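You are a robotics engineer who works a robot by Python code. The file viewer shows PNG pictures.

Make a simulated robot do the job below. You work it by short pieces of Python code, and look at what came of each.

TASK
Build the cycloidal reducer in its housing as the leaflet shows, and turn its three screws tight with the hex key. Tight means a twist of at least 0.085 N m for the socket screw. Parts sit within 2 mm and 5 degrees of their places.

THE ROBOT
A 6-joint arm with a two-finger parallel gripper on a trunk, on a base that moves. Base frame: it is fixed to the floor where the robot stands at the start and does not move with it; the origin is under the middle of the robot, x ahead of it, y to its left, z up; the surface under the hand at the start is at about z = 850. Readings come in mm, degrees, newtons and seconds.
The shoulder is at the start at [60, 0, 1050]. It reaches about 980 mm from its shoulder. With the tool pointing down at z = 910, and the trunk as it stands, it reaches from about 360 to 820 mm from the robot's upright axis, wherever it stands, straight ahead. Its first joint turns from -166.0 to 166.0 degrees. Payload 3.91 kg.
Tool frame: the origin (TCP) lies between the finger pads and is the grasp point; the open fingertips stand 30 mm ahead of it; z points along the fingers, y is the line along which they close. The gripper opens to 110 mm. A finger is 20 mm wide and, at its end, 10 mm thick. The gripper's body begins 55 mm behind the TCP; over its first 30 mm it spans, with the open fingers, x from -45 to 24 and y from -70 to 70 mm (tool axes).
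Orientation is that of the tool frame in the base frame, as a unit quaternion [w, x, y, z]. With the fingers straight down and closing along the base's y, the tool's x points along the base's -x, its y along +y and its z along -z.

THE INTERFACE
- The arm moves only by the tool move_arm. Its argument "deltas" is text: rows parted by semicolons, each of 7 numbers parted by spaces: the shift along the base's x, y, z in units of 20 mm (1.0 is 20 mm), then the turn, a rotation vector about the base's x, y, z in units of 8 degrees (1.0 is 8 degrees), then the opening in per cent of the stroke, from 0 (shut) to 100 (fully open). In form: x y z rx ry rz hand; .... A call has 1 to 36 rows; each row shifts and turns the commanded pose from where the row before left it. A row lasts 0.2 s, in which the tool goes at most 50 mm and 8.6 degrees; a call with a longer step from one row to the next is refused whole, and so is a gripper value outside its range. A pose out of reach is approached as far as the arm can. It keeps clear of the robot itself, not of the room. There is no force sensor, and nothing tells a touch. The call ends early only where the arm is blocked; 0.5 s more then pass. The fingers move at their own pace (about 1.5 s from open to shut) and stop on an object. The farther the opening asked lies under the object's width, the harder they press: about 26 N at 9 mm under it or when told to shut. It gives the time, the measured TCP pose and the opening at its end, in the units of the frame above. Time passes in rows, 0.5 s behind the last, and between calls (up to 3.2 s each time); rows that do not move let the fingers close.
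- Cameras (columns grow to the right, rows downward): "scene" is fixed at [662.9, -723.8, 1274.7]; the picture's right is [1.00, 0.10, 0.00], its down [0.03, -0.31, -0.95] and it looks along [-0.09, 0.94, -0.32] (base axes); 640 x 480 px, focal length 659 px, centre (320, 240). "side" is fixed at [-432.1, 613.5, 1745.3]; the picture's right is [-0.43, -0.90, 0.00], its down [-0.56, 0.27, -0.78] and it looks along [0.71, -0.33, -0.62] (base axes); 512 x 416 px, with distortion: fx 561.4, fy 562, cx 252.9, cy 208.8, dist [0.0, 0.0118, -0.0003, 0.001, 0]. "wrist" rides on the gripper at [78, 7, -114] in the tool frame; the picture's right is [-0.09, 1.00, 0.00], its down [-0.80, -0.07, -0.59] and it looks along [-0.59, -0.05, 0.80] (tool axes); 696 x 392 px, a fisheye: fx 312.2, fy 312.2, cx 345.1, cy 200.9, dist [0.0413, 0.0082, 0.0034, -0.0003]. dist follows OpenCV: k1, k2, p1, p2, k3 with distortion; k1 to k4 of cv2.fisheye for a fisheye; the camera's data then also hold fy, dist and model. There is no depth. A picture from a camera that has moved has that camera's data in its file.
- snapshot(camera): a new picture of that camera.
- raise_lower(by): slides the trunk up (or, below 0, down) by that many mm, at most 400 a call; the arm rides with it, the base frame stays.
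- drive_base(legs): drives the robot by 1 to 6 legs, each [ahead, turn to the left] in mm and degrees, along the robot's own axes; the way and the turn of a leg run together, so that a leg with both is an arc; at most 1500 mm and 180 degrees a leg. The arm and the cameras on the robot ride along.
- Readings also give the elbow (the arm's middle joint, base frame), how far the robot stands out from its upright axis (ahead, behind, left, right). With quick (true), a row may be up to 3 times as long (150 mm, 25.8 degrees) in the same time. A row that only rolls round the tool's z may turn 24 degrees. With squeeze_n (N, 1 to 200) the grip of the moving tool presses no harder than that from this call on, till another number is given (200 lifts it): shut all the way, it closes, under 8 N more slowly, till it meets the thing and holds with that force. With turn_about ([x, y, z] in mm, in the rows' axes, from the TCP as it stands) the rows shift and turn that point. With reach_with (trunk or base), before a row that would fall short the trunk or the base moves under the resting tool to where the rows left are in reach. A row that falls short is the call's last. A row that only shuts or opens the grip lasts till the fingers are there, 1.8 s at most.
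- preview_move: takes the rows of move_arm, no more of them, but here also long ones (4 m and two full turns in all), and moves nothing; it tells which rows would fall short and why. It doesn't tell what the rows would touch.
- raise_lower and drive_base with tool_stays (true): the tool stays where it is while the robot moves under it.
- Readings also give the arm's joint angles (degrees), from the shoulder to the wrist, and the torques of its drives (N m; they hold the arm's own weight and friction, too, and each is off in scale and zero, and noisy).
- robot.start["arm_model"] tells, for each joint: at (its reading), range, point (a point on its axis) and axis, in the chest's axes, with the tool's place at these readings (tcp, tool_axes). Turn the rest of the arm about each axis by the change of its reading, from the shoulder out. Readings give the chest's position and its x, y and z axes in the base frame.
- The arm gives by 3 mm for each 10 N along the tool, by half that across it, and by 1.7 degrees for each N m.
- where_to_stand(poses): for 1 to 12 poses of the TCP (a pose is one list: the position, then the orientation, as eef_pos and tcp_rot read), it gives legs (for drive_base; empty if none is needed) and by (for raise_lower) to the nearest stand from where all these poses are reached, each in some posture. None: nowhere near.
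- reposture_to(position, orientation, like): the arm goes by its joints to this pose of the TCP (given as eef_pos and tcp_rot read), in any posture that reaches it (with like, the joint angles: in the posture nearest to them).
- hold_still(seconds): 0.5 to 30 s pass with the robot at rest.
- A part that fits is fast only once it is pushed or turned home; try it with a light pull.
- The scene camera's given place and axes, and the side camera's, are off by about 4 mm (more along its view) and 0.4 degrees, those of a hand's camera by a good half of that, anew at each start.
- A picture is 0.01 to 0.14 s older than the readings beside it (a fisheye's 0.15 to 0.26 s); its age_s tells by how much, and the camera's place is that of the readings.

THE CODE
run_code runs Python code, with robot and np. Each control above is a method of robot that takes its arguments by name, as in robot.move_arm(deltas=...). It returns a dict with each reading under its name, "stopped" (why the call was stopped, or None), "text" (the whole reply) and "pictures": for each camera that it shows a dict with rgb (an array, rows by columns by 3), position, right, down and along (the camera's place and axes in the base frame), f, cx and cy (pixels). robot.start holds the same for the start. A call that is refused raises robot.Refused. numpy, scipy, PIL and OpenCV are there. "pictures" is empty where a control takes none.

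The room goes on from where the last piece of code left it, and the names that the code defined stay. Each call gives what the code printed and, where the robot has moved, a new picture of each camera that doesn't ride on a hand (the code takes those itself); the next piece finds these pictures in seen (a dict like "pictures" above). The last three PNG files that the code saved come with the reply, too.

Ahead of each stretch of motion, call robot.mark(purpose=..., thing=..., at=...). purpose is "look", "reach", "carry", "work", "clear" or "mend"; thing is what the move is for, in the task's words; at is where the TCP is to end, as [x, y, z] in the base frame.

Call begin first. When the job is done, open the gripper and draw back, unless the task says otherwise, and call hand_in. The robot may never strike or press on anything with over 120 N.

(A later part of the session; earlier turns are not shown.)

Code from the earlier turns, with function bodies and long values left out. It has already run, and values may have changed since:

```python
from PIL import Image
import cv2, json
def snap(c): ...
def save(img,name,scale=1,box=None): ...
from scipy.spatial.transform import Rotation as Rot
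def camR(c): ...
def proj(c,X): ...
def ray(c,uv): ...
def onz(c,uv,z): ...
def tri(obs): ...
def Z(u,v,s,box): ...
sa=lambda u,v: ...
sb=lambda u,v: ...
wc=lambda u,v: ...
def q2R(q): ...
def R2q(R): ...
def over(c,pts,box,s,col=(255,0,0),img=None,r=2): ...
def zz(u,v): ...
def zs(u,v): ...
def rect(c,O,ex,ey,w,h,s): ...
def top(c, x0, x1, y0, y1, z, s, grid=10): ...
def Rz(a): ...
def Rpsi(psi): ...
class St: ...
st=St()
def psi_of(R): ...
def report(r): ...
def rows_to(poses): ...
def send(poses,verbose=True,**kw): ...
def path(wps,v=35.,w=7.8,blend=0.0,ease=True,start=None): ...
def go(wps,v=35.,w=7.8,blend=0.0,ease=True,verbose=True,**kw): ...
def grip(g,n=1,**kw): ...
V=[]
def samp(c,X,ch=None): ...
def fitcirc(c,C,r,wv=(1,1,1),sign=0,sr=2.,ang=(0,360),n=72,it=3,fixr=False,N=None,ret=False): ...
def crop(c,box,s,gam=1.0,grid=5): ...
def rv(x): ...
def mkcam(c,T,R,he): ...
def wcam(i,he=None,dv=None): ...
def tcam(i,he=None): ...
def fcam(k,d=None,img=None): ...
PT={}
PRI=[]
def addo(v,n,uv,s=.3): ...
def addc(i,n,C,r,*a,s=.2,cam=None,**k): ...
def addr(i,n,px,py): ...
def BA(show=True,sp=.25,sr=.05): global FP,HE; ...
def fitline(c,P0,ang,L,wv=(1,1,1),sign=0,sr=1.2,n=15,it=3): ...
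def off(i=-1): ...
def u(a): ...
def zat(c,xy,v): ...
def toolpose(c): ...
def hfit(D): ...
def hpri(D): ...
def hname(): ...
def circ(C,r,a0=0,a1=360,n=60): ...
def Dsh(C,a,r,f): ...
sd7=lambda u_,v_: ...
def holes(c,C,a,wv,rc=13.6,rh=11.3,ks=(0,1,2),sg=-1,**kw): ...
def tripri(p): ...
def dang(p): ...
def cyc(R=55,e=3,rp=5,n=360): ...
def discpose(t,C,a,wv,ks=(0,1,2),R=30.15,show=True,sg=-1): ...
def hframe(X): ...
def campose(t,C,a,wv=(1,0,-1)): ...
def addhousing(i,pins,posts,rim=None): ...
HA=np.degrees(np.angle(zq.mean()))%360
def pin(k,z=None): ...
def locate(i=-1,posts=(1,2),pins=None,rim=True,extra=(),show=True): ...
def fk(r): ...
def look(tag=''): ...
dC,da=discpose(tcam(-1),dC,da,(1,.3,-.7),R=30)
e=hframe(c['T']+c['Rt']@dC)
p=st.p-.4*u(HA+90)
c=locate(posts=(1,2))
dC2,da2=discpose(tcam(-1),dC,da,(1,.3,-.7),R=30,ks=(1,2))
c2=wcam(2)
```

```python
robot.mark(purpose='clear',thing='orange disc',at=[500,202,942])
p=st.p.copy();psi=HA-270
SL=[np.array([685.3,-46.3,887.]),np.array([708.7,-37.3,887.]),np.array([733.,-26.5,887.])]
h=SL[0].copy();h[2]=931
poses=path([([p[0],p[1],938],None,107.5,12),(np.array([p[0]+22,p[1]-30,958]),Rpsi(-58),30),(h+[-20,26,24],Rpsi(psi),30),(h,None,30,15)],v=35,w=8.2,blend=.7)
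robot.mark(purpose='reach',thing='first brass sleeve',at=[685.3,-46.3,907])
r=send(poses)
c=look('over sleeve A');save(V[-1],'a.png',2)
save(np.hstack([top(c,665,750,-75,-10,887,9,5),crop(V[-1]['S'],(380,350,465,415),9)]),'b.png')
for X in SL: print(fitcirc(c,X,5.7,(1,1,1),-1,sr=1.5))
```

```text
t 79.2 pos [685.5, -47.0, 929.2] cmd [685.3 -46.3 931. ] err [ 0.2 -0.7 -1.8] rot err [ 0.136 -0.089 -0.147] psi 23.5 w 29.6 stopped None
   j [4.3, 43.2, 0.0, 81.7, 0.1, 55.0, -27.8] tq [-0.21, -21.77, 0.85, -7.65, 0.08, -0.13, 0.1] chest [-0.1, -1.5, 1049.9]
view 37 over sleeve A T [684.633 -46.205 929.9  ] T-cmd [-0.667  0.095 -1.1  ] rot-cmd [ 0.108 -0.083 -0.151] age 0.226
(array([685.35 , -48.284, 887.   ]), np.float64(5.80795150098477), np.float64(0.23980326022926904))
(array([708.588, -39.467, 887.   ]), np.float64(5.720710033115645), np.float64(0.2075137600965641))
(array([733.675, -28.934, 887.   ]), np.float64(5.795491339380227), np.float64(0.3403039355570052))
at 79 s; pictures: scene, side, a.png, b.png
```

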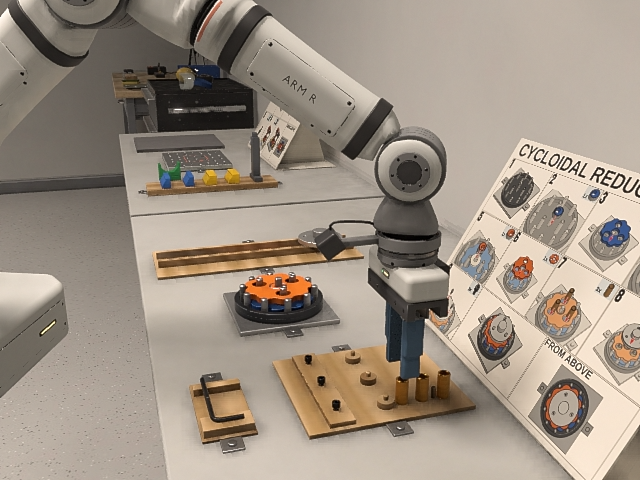

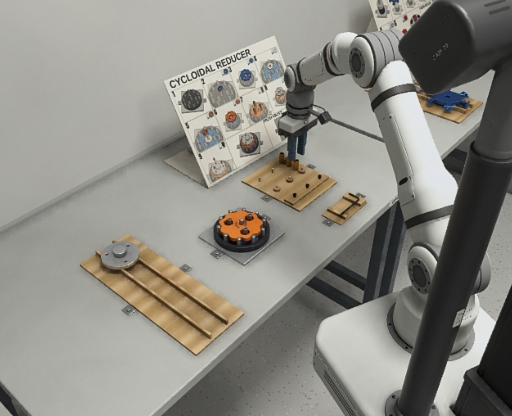

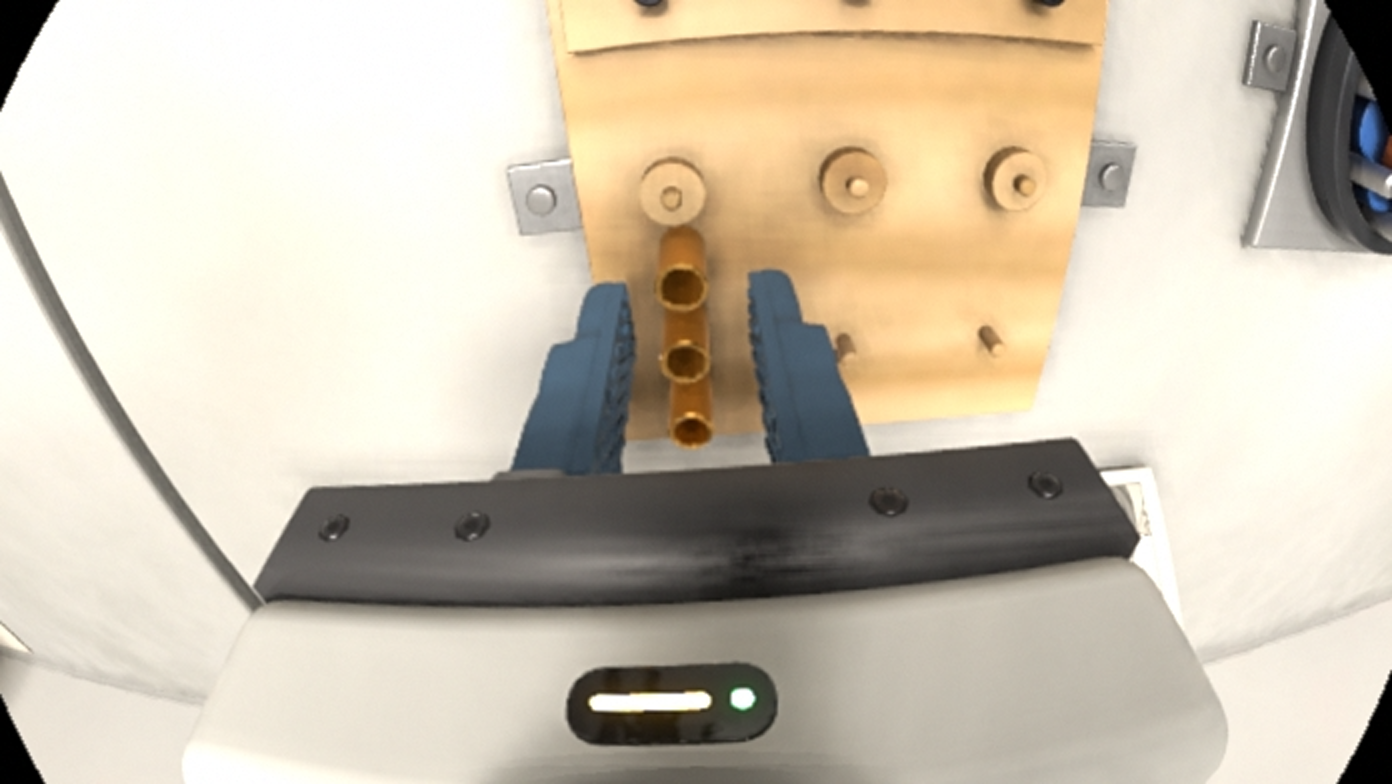

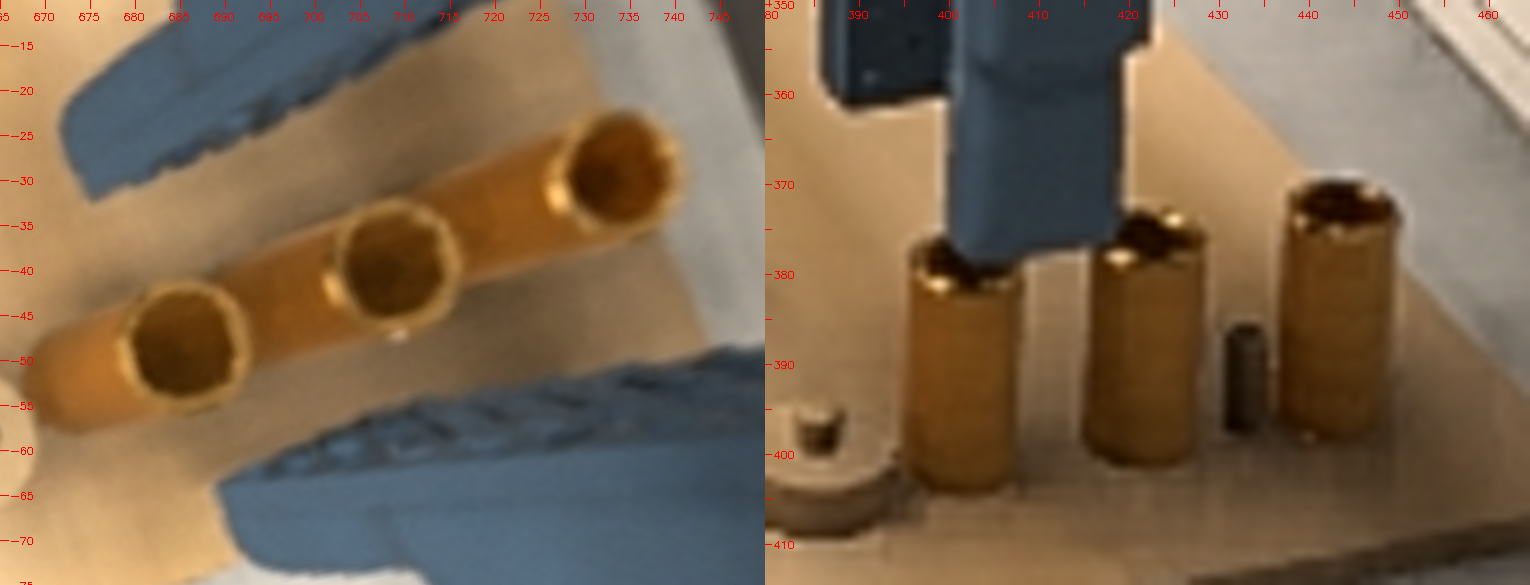

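```python
cs=fcam('S')
for k,(n,uv) in enumerate((('slA',(401.6,378.7)),('slB',(422.1,375.7)),('slC',(443.7,372.2)))):
    addc(37,n,SL[k]+[0,-2,0],5.8,(1,1,1),-1,sr=1.3,s=.25);addo('S',n,uv,.45)
    if k<2: addc(1,n,SL[k],5.8,(1,1,1),-1,sr=1.3,s=.35)
    if k==1: addc(2,n,SL[k],5.8,(1,1,1),-1,sr=1.3,s=.3)
for n,X in (('pedB',[646,-6.2,863.3]),('pedA',[624.2,43.8,863.3])):
    for i in (21,37)+((22,23) if n=='pedB' else ()): addc(i,n,X,9.6,(1,1,1),0,sr=1.5,s=.5)
PRI.append(lambda D:[(D['slA'][2]-D['slB'][2])/.1,(D['slA'][2]-D['slC'][2])/.1])
BA(show=['P','sl','sc','ped','tc1'],sp=.6,sr=.08)
C,zp,zq,Q=hfit(PT);HC=C.copy();HA=np.degrees(np.angle(zq.mean()))%360;ZP=Q[:,2].mean();print(HC,HA,ZP)
c=wcam(37);print(c['T'],c['Rt'].T@(PT['slA']-c['T']))
print(fitcirc(c,PT['slA'],7.2,(1,1,1),1,sr=.8),zat(fcam('S'),PT['slA']+7.2*u(270),404.4))
```

```text
37 slA [685.35  -48.285 887.   ] 5.81 0.24
1 slA [685.245 -46.722 887.   ] 5.81 0.26
37 slB [708.588 -39.467 887.   ] 5.72 0.21
1 slB [708.492 -38.073 887.   ] 6.03 0.36
2 slB [709.297 -37.724 887.   ] 6.39 0.35
37 slC [733.674 -28.942 887.   ] 5.79 0.34
21 pedB [646.141  -6.292 863.3  ] 9.8 0.19
37 pedB [645.55  -6.72 863.3 ] 9.89 0.25
22 pedB [645.191  -6.605 863.3  ] 9.95 0.2
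23 pedB [645.52   -6.052 863.3  ] 9.86 0.22
21 pedA [624.165  43.873 863.3  ] 9.65 0.25
37 pedA [623.752  43.587 863.3  ] 9.75 0.26
cost 94.1 HE [-1.692 -0.197 -0.563  0.16  -0.253 -0.06 ] +- [0.316 0.31  0.581 0.1   0.099 0.069] 
FP [ 9.506  1.065 30.059] S [-0.906  1.626  0.138 -0.025  0.481  0.411] D [-5.813  3.265  3.358 -0.116 -0.022 -0.051]
 dv 0 [-0.157  0.524  0.15   0.017  0.007 -0.001]
 dv 1 [-0.091  0.026  0.197 -0.003  0.027  0.16 ]
 dv 2 [-0.369 -0.445 -0.188  0.03   0.011 -0.058]
 dv 3 [-0.48   0.442 -0.661 -0.004  0.012 -0.003]
 dv 4 [-0.057  0.121 -0.225  0.001 -0.004 -0.022]
 dv 5 [ 0.71  -0.341 -1.255 -0.015 -0.037 -0.042]
 dv 6 [ 0.523 -0.954  0.151  0.011 -0.029 -0.035]
 dv 7 [ 0.289  0.694 -0.215  0.003 -0.007 -0.024]
 dv 8 [ 0.041 -0.178 -0.059 -0.014  0.002  0.024]
 dv 9 [-0.398 -0.666 -0.116 -0.013  0.006 -0.02 ]
 dv 13 [-0.379  0.89   0.575  0.01   0.008  0.007]
 dv 14 [-0.029  0.336  0.708  0.01  -0.012 -0.066]
 dv 18 [ 0.087 -0.399 -0.285 -0.005 -0.015 -0.019]
 dv 19 [-0.037  0.085  0.657  0.006 -0.001 -0.   ]
 dv 20 [ 0.279  0.31  -0.293 -0.014  0.008  0.05 ]
 dv 21 [-0.489 -0.012  0.072 -0.001  0.008 -0.009]
 dv 22 [ 0.232  0.26  -0.077  0.004 -0.003  0.003]
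 dv 23 [-0.02  -0.209 -0.005 -0.001  0.    -0.   ]
 dv 24 [ 0.586 -1.332  0.535 -0.027 -0.006  0.077]
 dv 37 [-0.052  0.375  0.074  0.006 -0.006 -0.002]
  P0 [512.205 176.166 898.998] +- [0.215 0.248 0.609]
  P1 [517.976 227.931 898.976] +- [0.216 0.245 0.61 ]
  P2 [470.339 206.969 899.012] +- [0.212 0.254 0.61 ]
  pedA [623.709  43.768 863.718] +- [0.422 0.89  1.706]
  pedB [645.548  -6.323 863.445] +- [0.333 0.355 1.141]
  sc1 [568.948  20.337 870.892] +- [0.396 0.351 0.671]
  sc2 [590.847 -29.985 870.89 ] +- [0.383 0.393 0.673]
  sc3 [612.548 -80.392 870.906] +- [0.44  0.542 0.673]
  slA [685.834 -47.704 885.816] +- [0.324 0.327 0.651]
  slB [709.386 -38.805 885.81 ] +- [0.327 0.315 0.65 ]
  slC [734.656 -28.188 885.822] +- [0.429 0.358 0.656]
  tc1 [520.681  31.775 854.323] +- [0.449 0.37  0.681]
finger res [ 0.338  0.147  0.489  0.016 -0.058 -0.136 -0.249  0.048 -0.463  0.043  0.145 -0.172 -0.187 -0.015  0.197  0.077] [-0.236 -0.29  -0.522 -0.547  0.428  0.063  0.746 -0.087 -0.818  0.172  0.036 -0.033 -0.354  0.124]
  bad 24 pin8 [0.033 0.918]
[500.174 203.689 898.995] 293.6809298301421 890.7536527720731
[684.581 -45.83  929.974] [-0.302 -2.271 44.156]
(array([686.058, -47.87 , 885.816]), np.float64(7.409806119418623), np.float64(0.26403284254931053)) (np.float64(856.3), np.float64(400.6644566519275))
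at 79 s; pictures: none, as the robot has not moved
```

```python
p=st.p+.3*u(psi)-2.0*u(psi+90);p[2]=909.3
r=send(path([(p+[0,0,12],None,26),(p,None,26)],v=9,blend=.5)+[(p,st.R,4)])
look('sleeve A gripped');t=tcam(-1)
def sleevepose(i,z):
    t=tcam(i);a=fitcirc(t,[0,0,z],5.85,(1,1,1),-1,sr=1.5);print('sleeve top',a);return a[0]
zt=wcam(-1)['T'][2]-885.8;print(zt);sC=sleevepose(-1,zt)
save(np.hstack([crop(t,(305,110,385,200),9,.7),crop(V[-1]['S'],(380,350,447,417),12)[:810].repeat(1,0)]) if False else crop(t,(305,110,385,200),9,.7),'a.png')
```

```text
t 81.2 pos [687.3, -47.6, 908.3] cmd [686.378 -48.011 909.3  ] err [ 0.922  0.411 -1.   ] rot err [ 0.136 -0.089 -0.147] psi 23.5 w 14.2 stopped None
   j [4.3, 45.1, 0.0, 81.9, 0.1, 53.0, -27.9] tq [-0.01, -22.26, 0.74, -7.65, 0.16, -0.05, 0.04] chest [-0.1, -1.5, 1049.8]
view 38 sleeve A gripped T [686.745 -46.992 908.199] T-cmd [ 0.367  1.019 -1.101] rot-cmd [ 0.072 -0.049 -0.102] age 0.211
22.39851289136527
sleeve top (array([ 0.394,  0.429, 22.399]), np.float64(5.980757439006305), np.float64(0.41459158455593687))
at 81 s; pictures: scene, side, a.png
```

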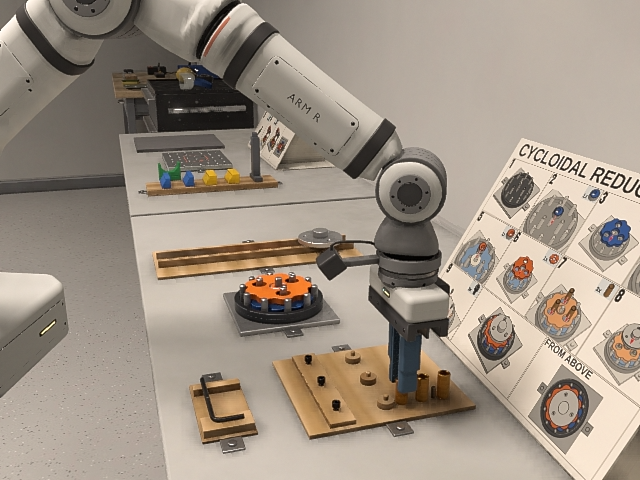

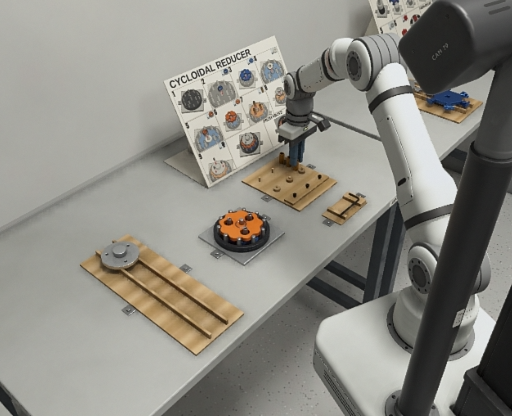

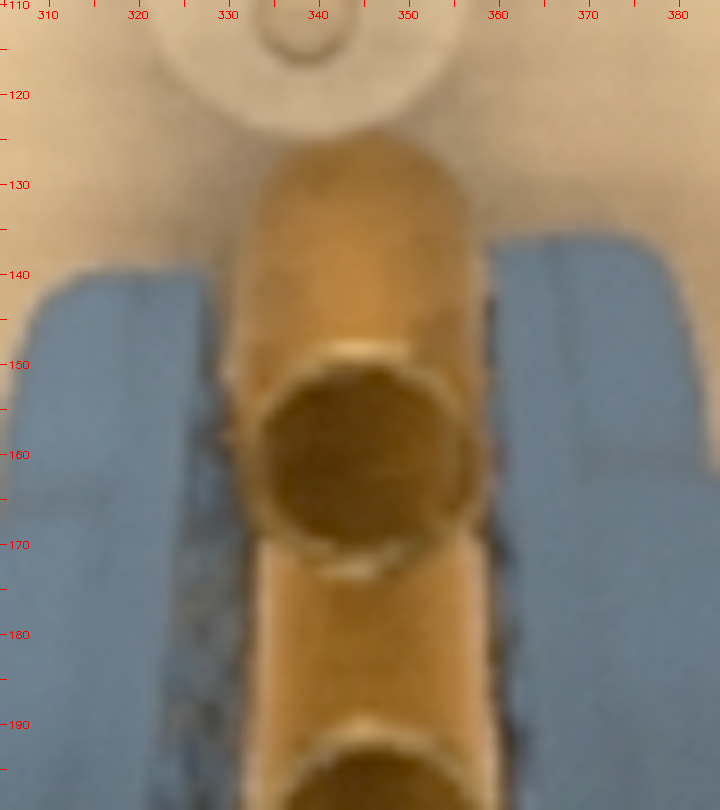

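```python
OFF=np.array([.2,.9,-.6])
def carry_sleeve(k,bot):
    tg=PT['P%d'%k]+[0,0,3.5]-Rpsi(psi)@bot-OFF
    p=st.p.copy();d=tg-p;d[2]=0;d/=np.linalg.norm(d)
    robot.mark(purpose='carry',thing='brass sleeve onto its post',at=[tg[0],tg[1],922])
    return go([(p+[0,0,36],None,4,14),(p+35*d+[0,0,66],None,4,28),(tg-22*d+[0,0,17],None,4,35),(tg+[0,0,3],None,4,12),(tg,None,4,5)],blend=.7)
def check_sleeve(k,sC,L=30.5,name='a.png'):
    c=wcam(-1);t=tcam(-1);X=PT['P%d'%k];pt=c['Rt'].T@(X-c['T'])
    top_=fitcirc(t,sC,5.85,(1,1,1),-1,sr=1.2);b=fitcirc(t,sC+[0,0,L],7.3,(1,1,1),0,sr=1.2,ang=(-75,75),fixr=True)
    print('post in tool',pt,'sleeve top',top_,'bottom',b)
    bx=(305,95,385,185);im=crop(c,bx,9,.7);im=over(c,circ(X-[0,0,1],5.5,n=30),bx,9,img=im,r=1.2);im=over(t,circ(sC+[0,0,L],7.3,n=30),bx,9,(0,255,0),img=im,r=1.2)
    cs=fcam('S',img=V[-1]['S']);uv=proj(cs,X)[0].astype(int);bs=(uv[0]-22,uv[1]-30,uv[0]+22,uv[1]+15)
    im2=crop(cs,bs,18,.7);im2=over(cs,[X,c['T']+c['Rt']@(sC+[0,0,L])],bs,18,img=im2)
    save(np.hstack([im,im2]),name);return pt
sC=np.array([.4,0,22.4]);r=carry_sleeve(1,sC+[0,0,30.5])
look('sleeve over P1');c=locate(posts=(0,2));pt=check_sleeve(1,sC);save(V[-1],'b.png',2)
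```

```text
t 85.1 pos [518.7, 228.0, 954.1] cmd [518.143 227.191 955.976] err [ 0.557  0.809 -1.876] rot err [ 0.136 -0.089 -0.147] psi 23.5 w 14.2 stopped None
   j [-26.4, 27.4, 0.0, 106.3, 0.1, 46.2, 2.8] tq [0.28, -16.32, 0.91, -7.36, 0.2, 0.06, -0.03] chest [-0.2, -1.5, 1049.8]
view 39 sleeve over P1 T [517.999 228.358 954.442] T-cmd [-0.144  1.166 -1.534] rot-cmd [ 0.1   -0.061 -0.102] age 0.198
P0 [0.51 0.11]; P2 [0.36 0.22]; pin6 [-0.03 -0.08]; pin8 [-0.08 -0.05]; pin9 [-0.15 -0.01];  
located 39 dv [-0.322 -0.144 -0.049  0.001 -0.001  0.024] T [517.677 228.214 954.392] off [-0.465  1.022 -1.583] psi 23.61 cost 3.8
post in tool [-0.067 -0.445 55.416] sleeve top (array([-0.12 ,  1.165, 22.4  ]), np.float64(6.2006259337506995), np.float64(0.5204042958073108)) bottom (array([ 1.481, -0.74 , 52.9  ]), 7.3, np.float64(0.5214699264321395))
at 85 s; pictures: scene, side, a.png, b.png
```

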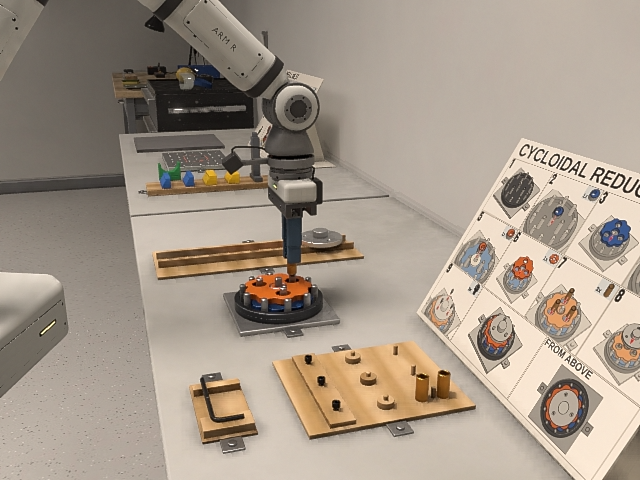

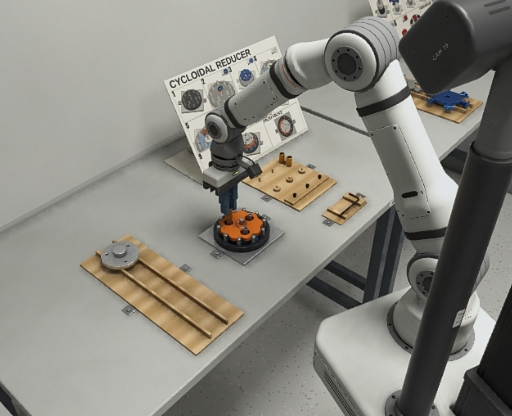

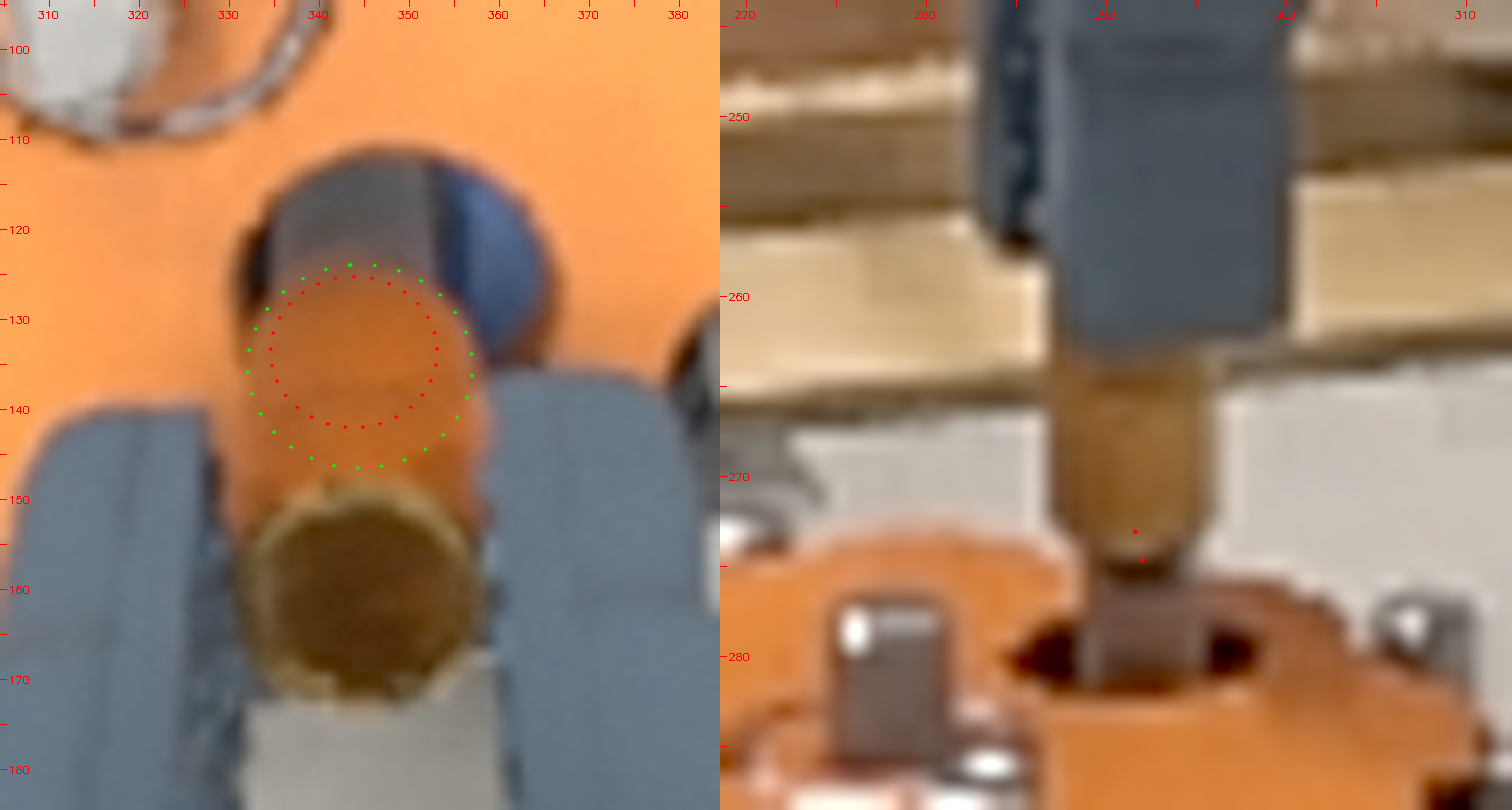

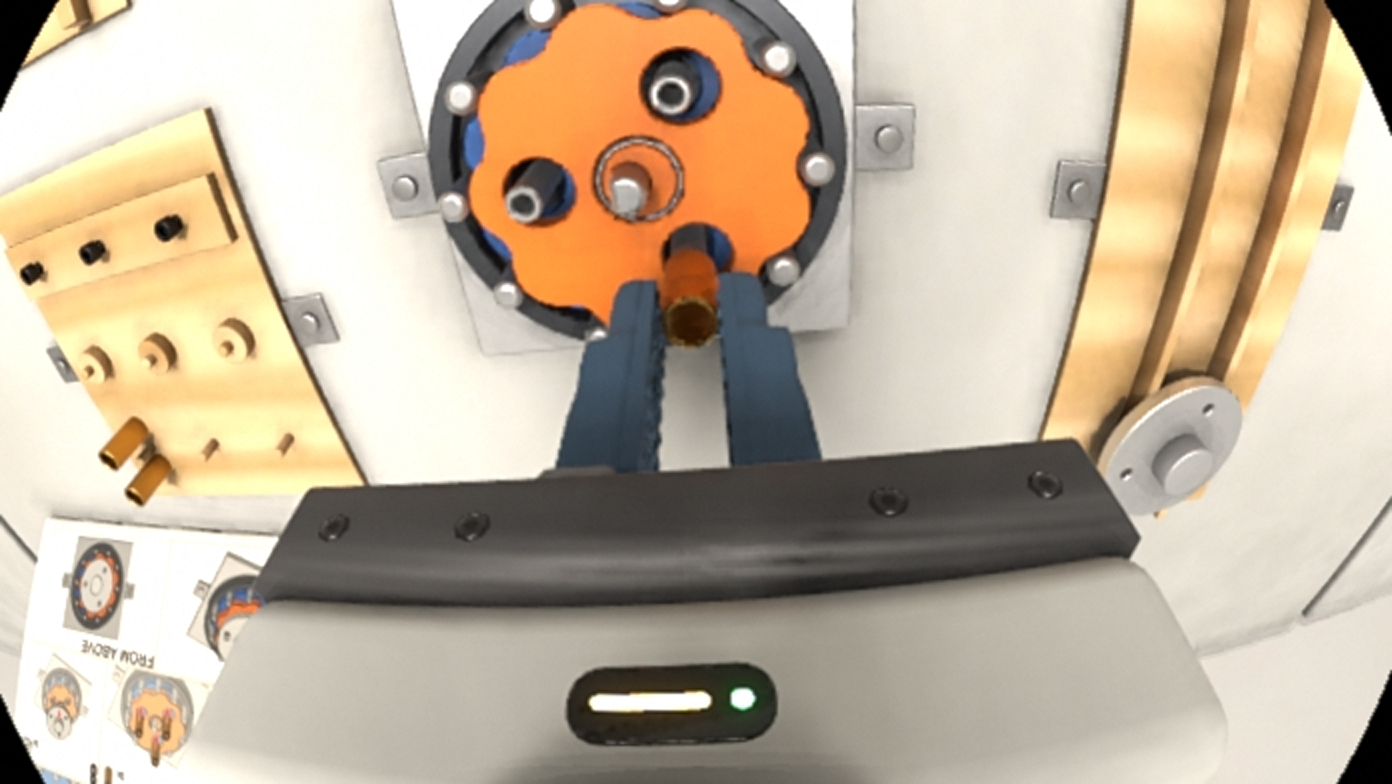

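```python
def put_sleeve(k,sC,d):
    p=st.p+Rpsi(psi)@np.array([d[0],d[1],0]);z0=wcam(-1)['T'][2]-st.p[2]
    r=go([(p+[0,0,-1],None,4,1.2),(p+[0,0,-9],None,4,3)])
    c=look('sleeve entering');t=tcam(-1);dz=c['T'][2]-st.p[2]-z0
    a=V[-2]['rgb'][145:176,330:360].astype(float);b=V[-1]['rgb'][145:176,330:360].astype(float)
    sh=cv2.phaseCorrelate(a.mean(2),b.mean(2),cv2.createHanningWindow((30,31),cv2.CV_64F))[0];print('lag',dz,'shift in hand px',sh)
    im=crop(t,(305,105,385,185),8,.7)
    ok=dz<2 and np.hypot(*sh)<1.0
    if ok:
        r=go([([p[0],p[1],921.8-z0],None,4,6)])
        c=look('sleeve down');dz=c['T'][2]-st.p[2]-z0;print('lag',dz)
        im=np.hstack([im,crop(tcam(-1),(305,105,385,185),8,.7)]);ok=dz<2
    save(im,'a.png');return ok
print(put_sleeve(1,sC,(-.55,-.35)))
```

```text
t 86.5 pos [519.3, 227.1, 945.0] cmd [518.787 227.092 946.976] err [ 0.513  0.008 -1.976] rot err [ 0.112  0.024 -0.147] psi 23.5 w 14.2 stopped None
   j [-26.3, 28.3, 0.0, 106.4, 0.1, 45.2, 2.7] tq [0.07, -16.71, 0.91, -7.39, 0.16, -0.17, 0.04] chest [-0.2, -1.5, 1049.8]
view 40 sleeve entering T [518.894 227.762 945.508] T-cmd [ 0.107  0.671 -1.467] rot-cmd [ 0.083 -0.025 -0.109] age 0.217
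lag 0.11603690509400622 shift in hand px (-0.05296967065726221, 0.06573613189224403)
t 88.0 pos [519.9, 227.2, 921.1] cmd [518.787 227.092 923.383] err [ 1.113  0.108 -2.283] rot err [-0.024  0.112 -0.259] psi 23.4 w 14.2 stopped None
   j [-26.3, 30.6, 0.0, 107.1, 0.1, 42.4, 2.7] tq [0.21, -17.39, 0.82, -7.63, 0.13, -0.64, 0.03] chest [-0.5, -1.5, 1049.9]
view 41 sleeve down T [519.141 227.846 921.613] T-cmd [ 0.354  0.754 -1.77 ] rot-cmd [ 0.023  0.097 -0.161] age 0.218
lag -0.18703240818774702
True
at 88 s; pictures: scene, side, a.png
```

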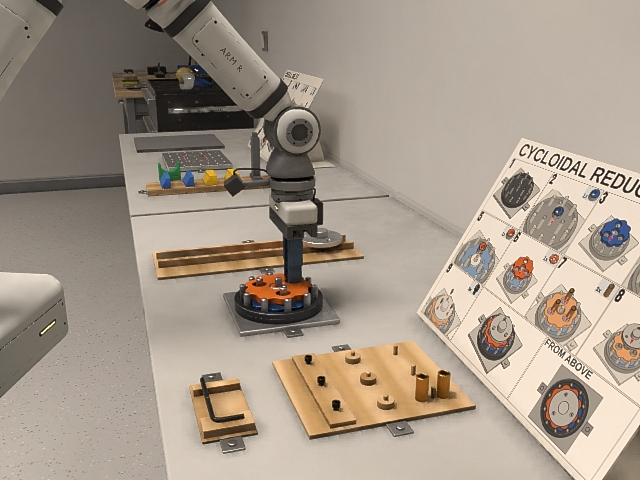

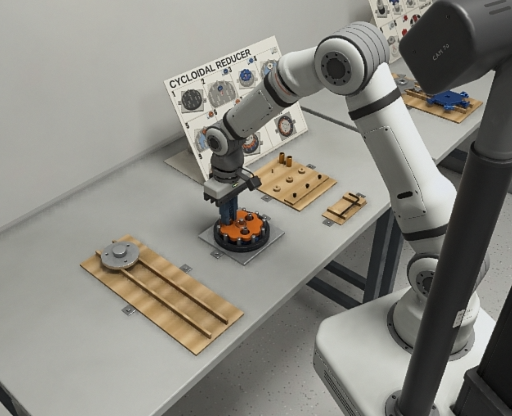

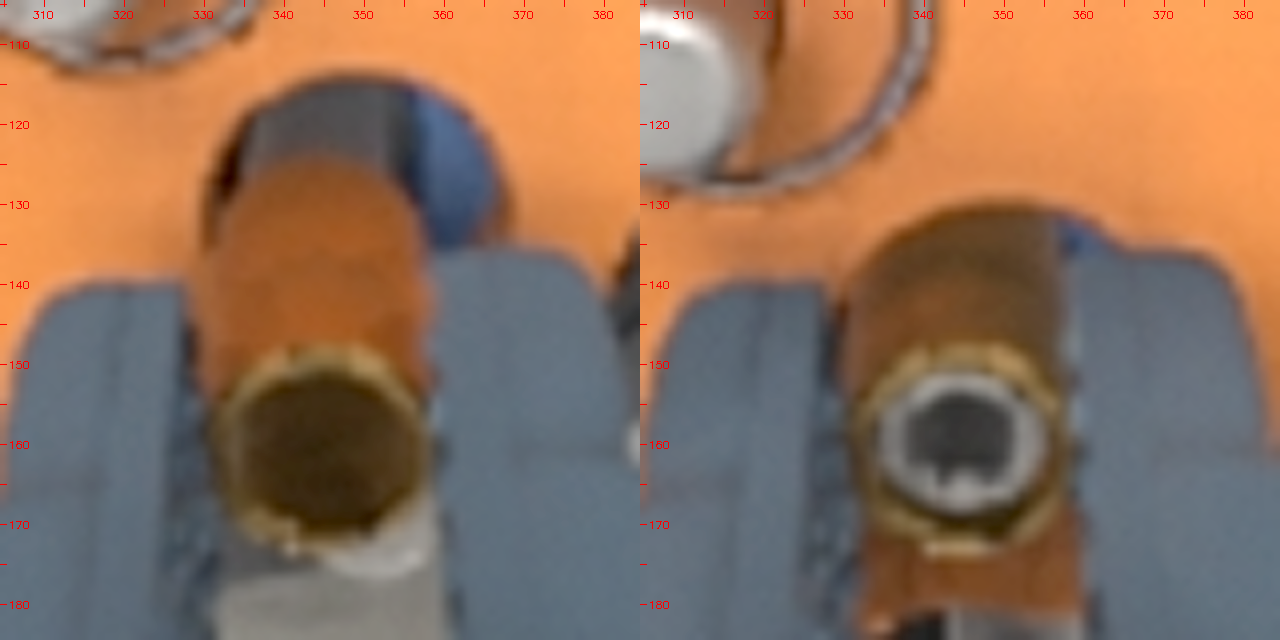

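```python
def release_and_fetch(n):
    robot.mark(purpose='clear',thing='brass sleeve',at=[st.p[0],st.p[1],945])
    grip(19.5,verbose=False);look('sleeve released');im=crop(tcam(-1),(305,105,385,185),8,.7)
    p=st.p.copy();h=PT[n]-[.4,.9,0];h[2]=927;d=h-p;d[2]=0;d/=np.linalg.norm(d)
    robot.mark(purpose='reach',thing='next brass sleeve',at=[PT[n][0],PT[n][1],908])
    go([([p[0],p[1],942],None,19.5,14),(np.array([p[0],p[1],960])+35*d,None,27),(h-25*d+[0,0,22],None,27),(h+[0,0,3],None,27,14),(h,None,27,6)],v=36,blend=.7)
    c=look('over '+n);X=fitcirc(c,PT[n],5.85,(1,1,1),-1,sr=1.8);pt=c['Rt'].T@(X[0]-c['T']);print(X,'in tool',pt)
    save(np.hstack([im,crop(c,(305,105,385,185),8,.7)]),'a.png');return pt
pt=release_and_fetch('slB')
def grasp_sleeve(pt):
    z0=wcam(-1)['T'][2]-st.p[2]
    p=st.p+Rpsi(psi)@np.array([pt[0],pt[1],0]);p[2]=908.3-z0
    send(path([(p+[0,0,10],None,27),(p,None,27)],v=9,blend=.5)+[(p,st.R,4)])
    look('sleeve gripped');zt=wcam(-1)['T'][2]-885.8;s=sleevepose(-1,zt);save(crop(tcam(-1),(305,110,385,200),9,.7),'b.png');return s
if np.hypot(*pt[:2])<3: sC=grasp_sleeve(pt)
```

```text
view 42 sleeve released T [520.416 227.99  921.655] T-cmd [ 1.629  0.898 -1.728] rot-cmd [-0.017  0.081 -0.156] age 0.219
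t 92.3 pos [708.9, -39.9, 926.7] cmd [708.986 -39.705 927.   ] err [-0.086 -0.195 -0.3  ] rot err [-0.024  0.112 -0.259] psi 23.4 w 26.7 stopped None
   j [3.5, 46.8, 0.0, 75.4, 0.0, 58.0, -27.0] tq [-0.37, -23.2, 0.95, -7.76, 0.09, -0.12, 0.08] chest [-0.1, -1.5, 1049.8]
view 43 over slB T [708.803 -38.823 926.19 ] T-cmd [-0.182  0.881 -0.81 ] rot-cmd [ 0.026  0.134 -0.176] age 0.206
(array([709.46 , -37.387, 885.81 ]), np.float64(5.849877197268964), np.float64(0.2862792704365302)) in tool [-1.254  1.    40.379]
t 94.2 pos [710.4, -39.7, 907.4] cmd [709.733 -38.285 909.11 ] err [ 0.667 -1.415 -1.71 ] rot err [-0.024  0.112 -0.259] psi 23.4 w 13.9 stopped None
   j [3.4, 48.3, 0.0, 75.7, 0.0, 56.1, -26.9] tq [0.01, -23.19, 0.8, -7.88, 0.16, -0.04, 0.02] chest [-0.0, -1.5, 1049.8]
view 44 sleeve gripped T [710.255 -38.598 907.68 ] T-cmd [ 0.523 -0.313 -1.43 ] rot-cmd [ 0.019  0.068 -0.167] age 0.225
sleeve top (array([ 0.151,  0.595, 21.88 ]), np.float64(6.22803661906072), np.float64(0.3753989578005985))
at 94 s; pictures: scene, side, a.png, b.png
```

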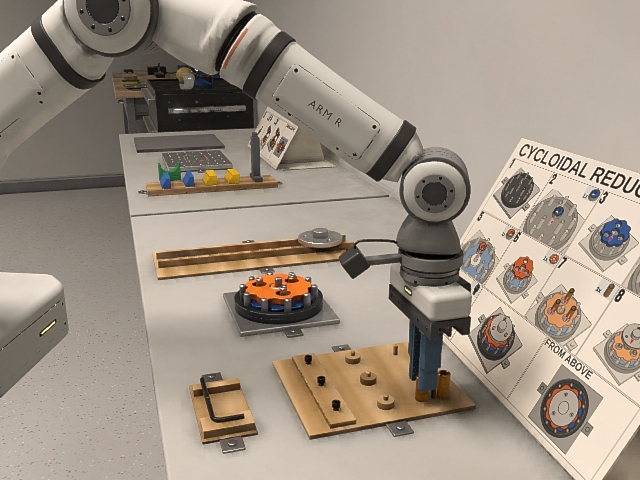

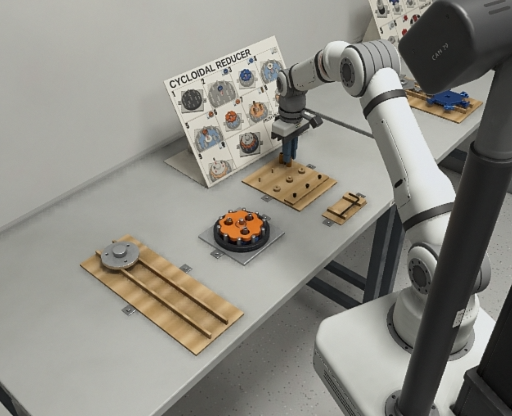

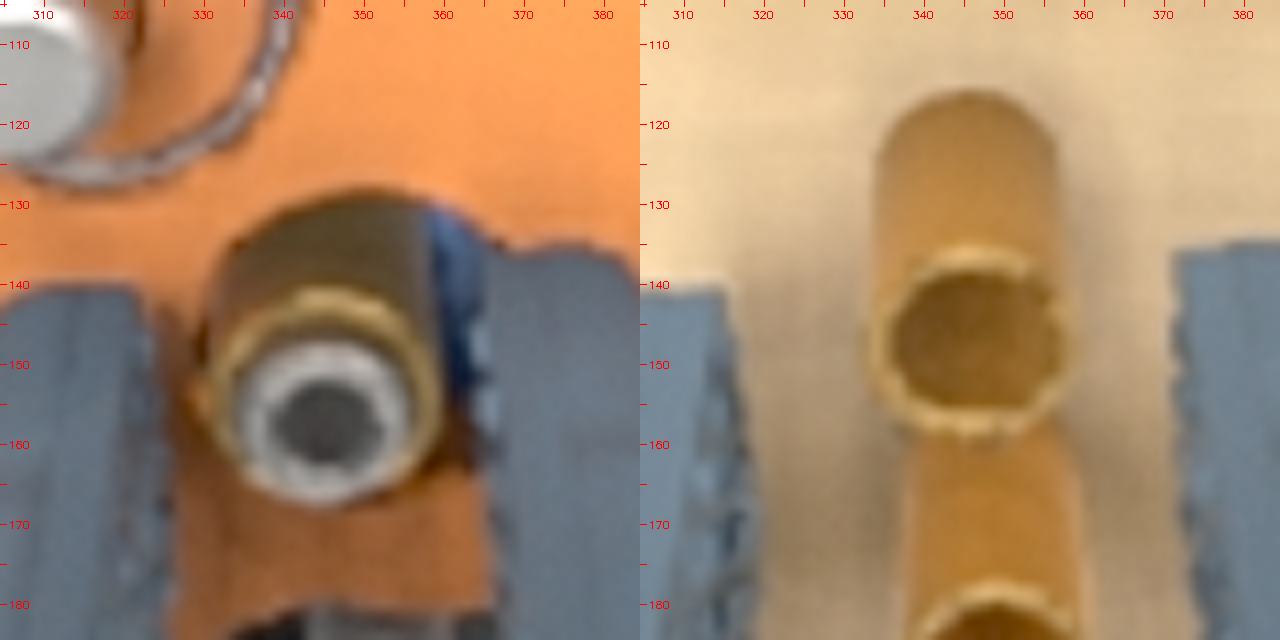

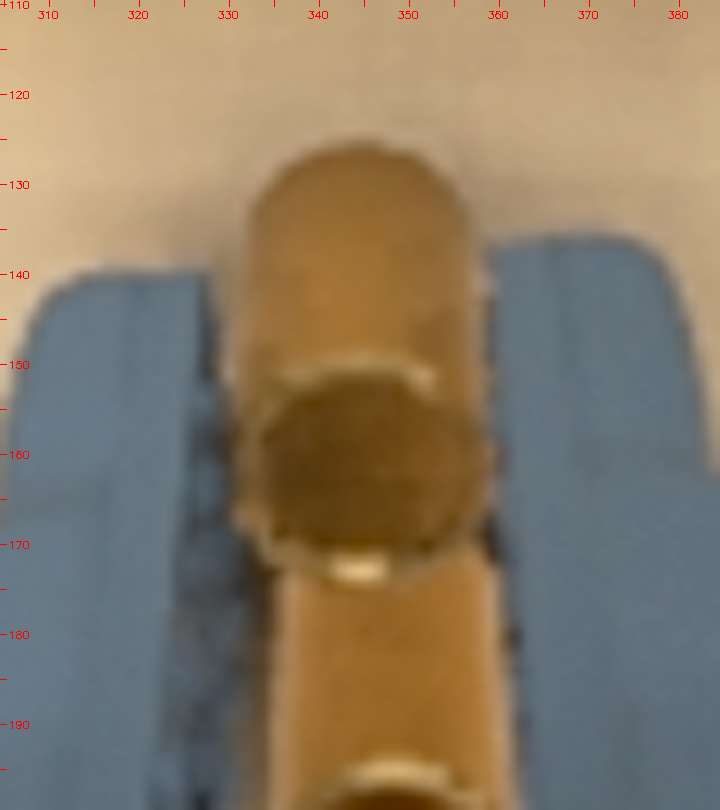

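```python
OFF=np.array([-.1,.9,-1.4]);sC=np.array([.15,0,21.9]);r=carry_sleeve(0,sC+[0,0,30.5])
look('sleeve over P0');c=locate(posts=(1,2));pt=check_sleeve(0,sC)
```

```text
t 97.8 pos [512.6, 175.0, 954.1] cmd [512.443 175.327 956.298] err [ 0.157 -0.327 -2.198] rot err [-0.024  0.112 -0.259] psi 23.4 w 13.8 stopped None
   j [-21.2, 24.6, 0.0, 111.1, 0.1, 44.4, -2.4] tq [-0.07, -15.43, 0.74, -7.34, 0.16, -0.02, 0.02] chest [-0.1, -1.4, 1049.8]
view 45 sleeve over P0 T [512.425 176.115 954.912] T-cmd [-0.018  0.789 -1.386] rot-cmd [ 0.039  0.076 -0.171] age 0.195
P1 [0.32 0.26]; P2 [0.21 0.19]; pin6 [-0.04  0.01]; pin7 [ 0.11 -0.  ]; pin8 [-0.07 -0.05]; pin9 [-0.22 -0.07]; rim [-0.09 -0.24];  
located 45 dv [-0.202  0.367 -0.424 -0.007 -0.01   0.115] T [512.223 176.482 954.488] off [-0.219  1.156 -1.81 ] psi 23.63 cost 5.0
post in tool [ 0.098 -0.336 55.49 ] sleeve top (array([ 0.001,  0.919, 21.9  ]), np.float64(6.163355682290873), np.float64(0.4272133711828527)) bottom (array([ 0.242, -0.254, 52.4  ]), 7.3, np.float64(0.4208680247357682))
at 98 s; pictures: scene, side, a.png
```

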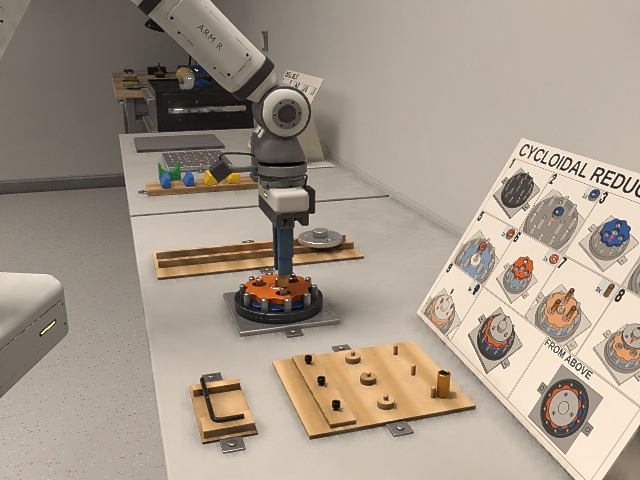

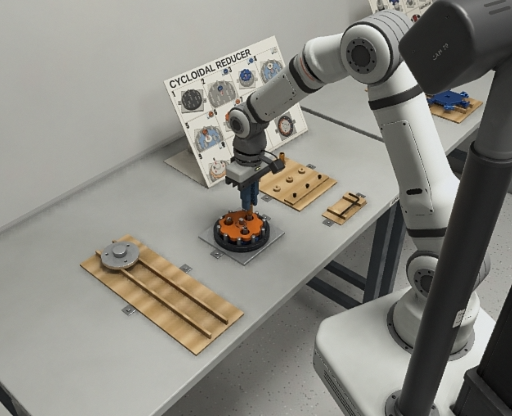

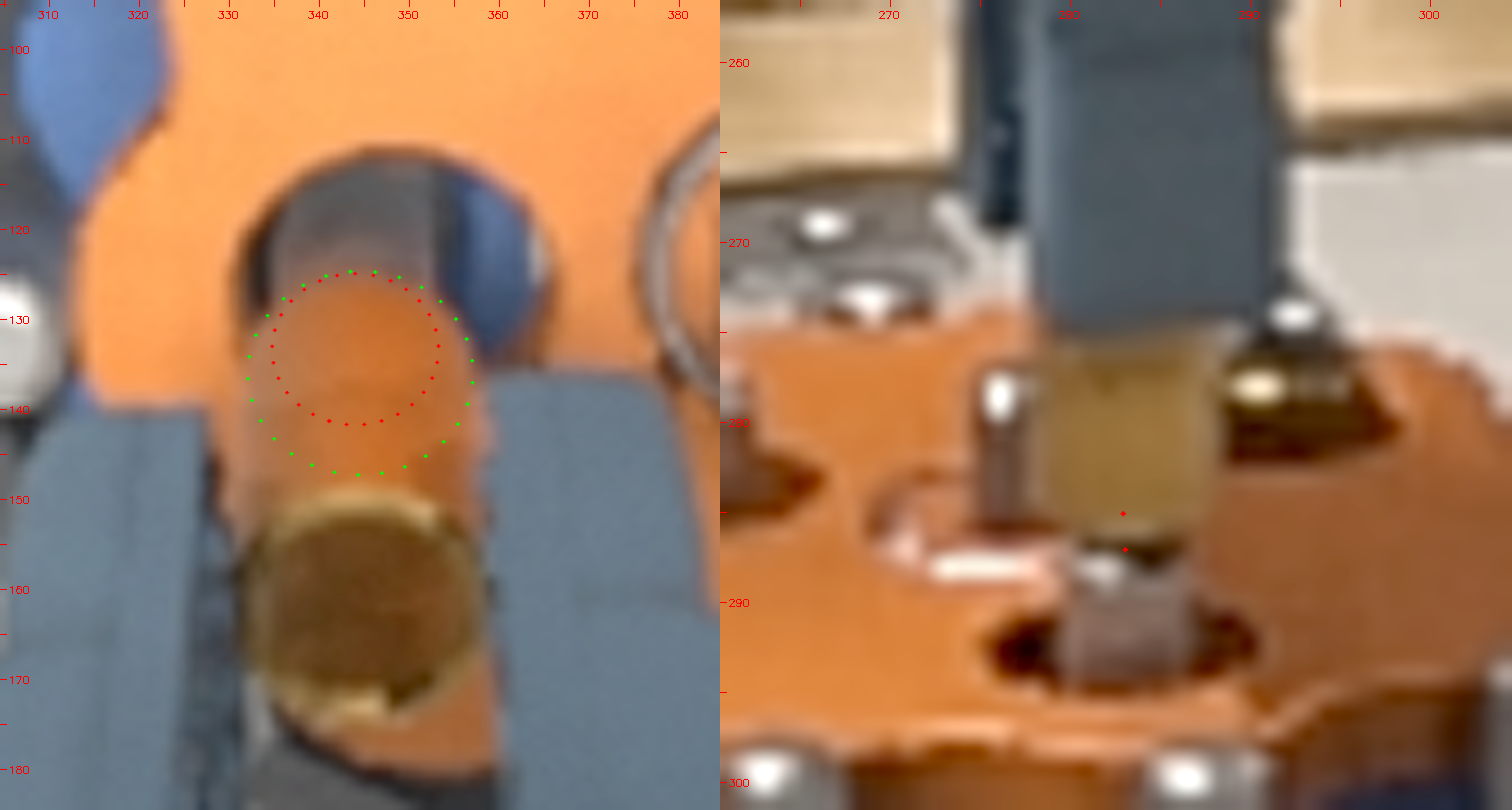

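```python
ok=put_sleeve(0,sC,(.15,-.3));print(ok)
Image.open('a.png').save('c.png')
if ok:
    pt=release_and_fetch('slC')
    if np.hypot(*pt[:2])<3: sC=grasp_sleeve(pt)
```

```text
t 99.1 pos [512.7, 176.9, 946.6] cmd [512.426 174.992 947.298] err [ 0.274  1.908 -0.698] rot err [-0.024  0.112 -0.259] psi 23.4 w 13.8 stopped None
   j [-21.2, 25.3, 0.0, 111.5, 0.1, 43.3, -2.4] tq [0.12, -15.26, 0.88, -6.8, 0.24, -0.11, 0.03] chest [-0.1, -1.4, 1049.8]
view 46 sleeve entering T [512.307 176.512 946.941] T-cmd [-0.119  1.521 -0.357] rot-cmd [ 0.017  0.077 -0.145] age 0.196
lag 1.4525298243336238 shift in hand px (0.09270813209779405, -0.010520723502150275)
t 100.6 pos [512.9, 175.0, 922.6] cmd [512.426 174.992 923.61 ] err [ 0.474  0.008 -1.01 ] rot err [ 0.112  0.024 -0.259] psi 23.4 w 13.8 stopped None
   j [-21.1, 27.7, 0.0, 112.4, 0.3, 40.0, -2.7] tq [1.09, -15.56, 0.84, -5.6, -0.2, 0.14, 0.04] chest [-0.2, -1.3, 1049.9]
view 47 sleeve down T [512.489 175.589 922.834] T-cmd [ 0.064  0.597 -0.776] rot-cmd [ 0.124  0.057 -0.144] age 0.198
lag 1.0336503300646882
True
view 48 sleeve released T [512.875 175.497 922.306] T-cmd [ 0.449  0.505 -1.304] rot-cmd [-0.004  0.208 -0.191] age 0.216
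t 104.8 pos [735.1, -29.4, 925.4] cmd [734.256 -29.088 927.   ] err [ 0.844 -0.312 -1.6  ] rot err [ 0.     0.    -0.259] psi 23.4 w 26.4 stopped None
   j [2.5, 50.6, 0.0, 67.9, 0.0, 61.4, -26.0] tq [-0.15, -24.05, 1.04, -8.11, 0.09, -0.11, 0.09] chest [-0.0, -1.5, 1049.9]
view 49 over slC T [735.166 -29.28  926.143] T-cmd [ 0.91  -0.192 -0.857] rot-cmd [ 0.01  -0.042 -0.155] age 0.202
(array([734.585, -28.555, 885.822]), np.float64(6.22702584015017), np.float64(0.40767638699476355)) in tool [ 0.274  0.902 40.32 ]
t 106.6 pos [735.2, -28.4, 907.1] cmd [733.643 -28.372 909.157] err [ 1.557 -0.028 -2.057] rot err [ 0.     0.    -0.259] psi 23.4 w 13.7 stopped None
   j [2.5, 51.7, 0.0, 68.9, 0.0, 59.4, -26.0] tq [0.09, -23.95, 0.83, -8.05, 0.15, -0.03, 0.01] chest [-0.1, -1.5, 1049.9]
view 50 sleeve gripped T [734.12  -28.456 907.517] T-cmd [ 0.477 -0.084 -1.64 ] rot-cmd [ 0.031 -0.024 -0.191] age 0.204
sleeve top (array([-0.675,  0.453, 21.717]), np.float64(6.196274003594788), np.float64(0.4582625092721846))
at 107 s; pictures: scene, side, c.png, a.png, b.png
```

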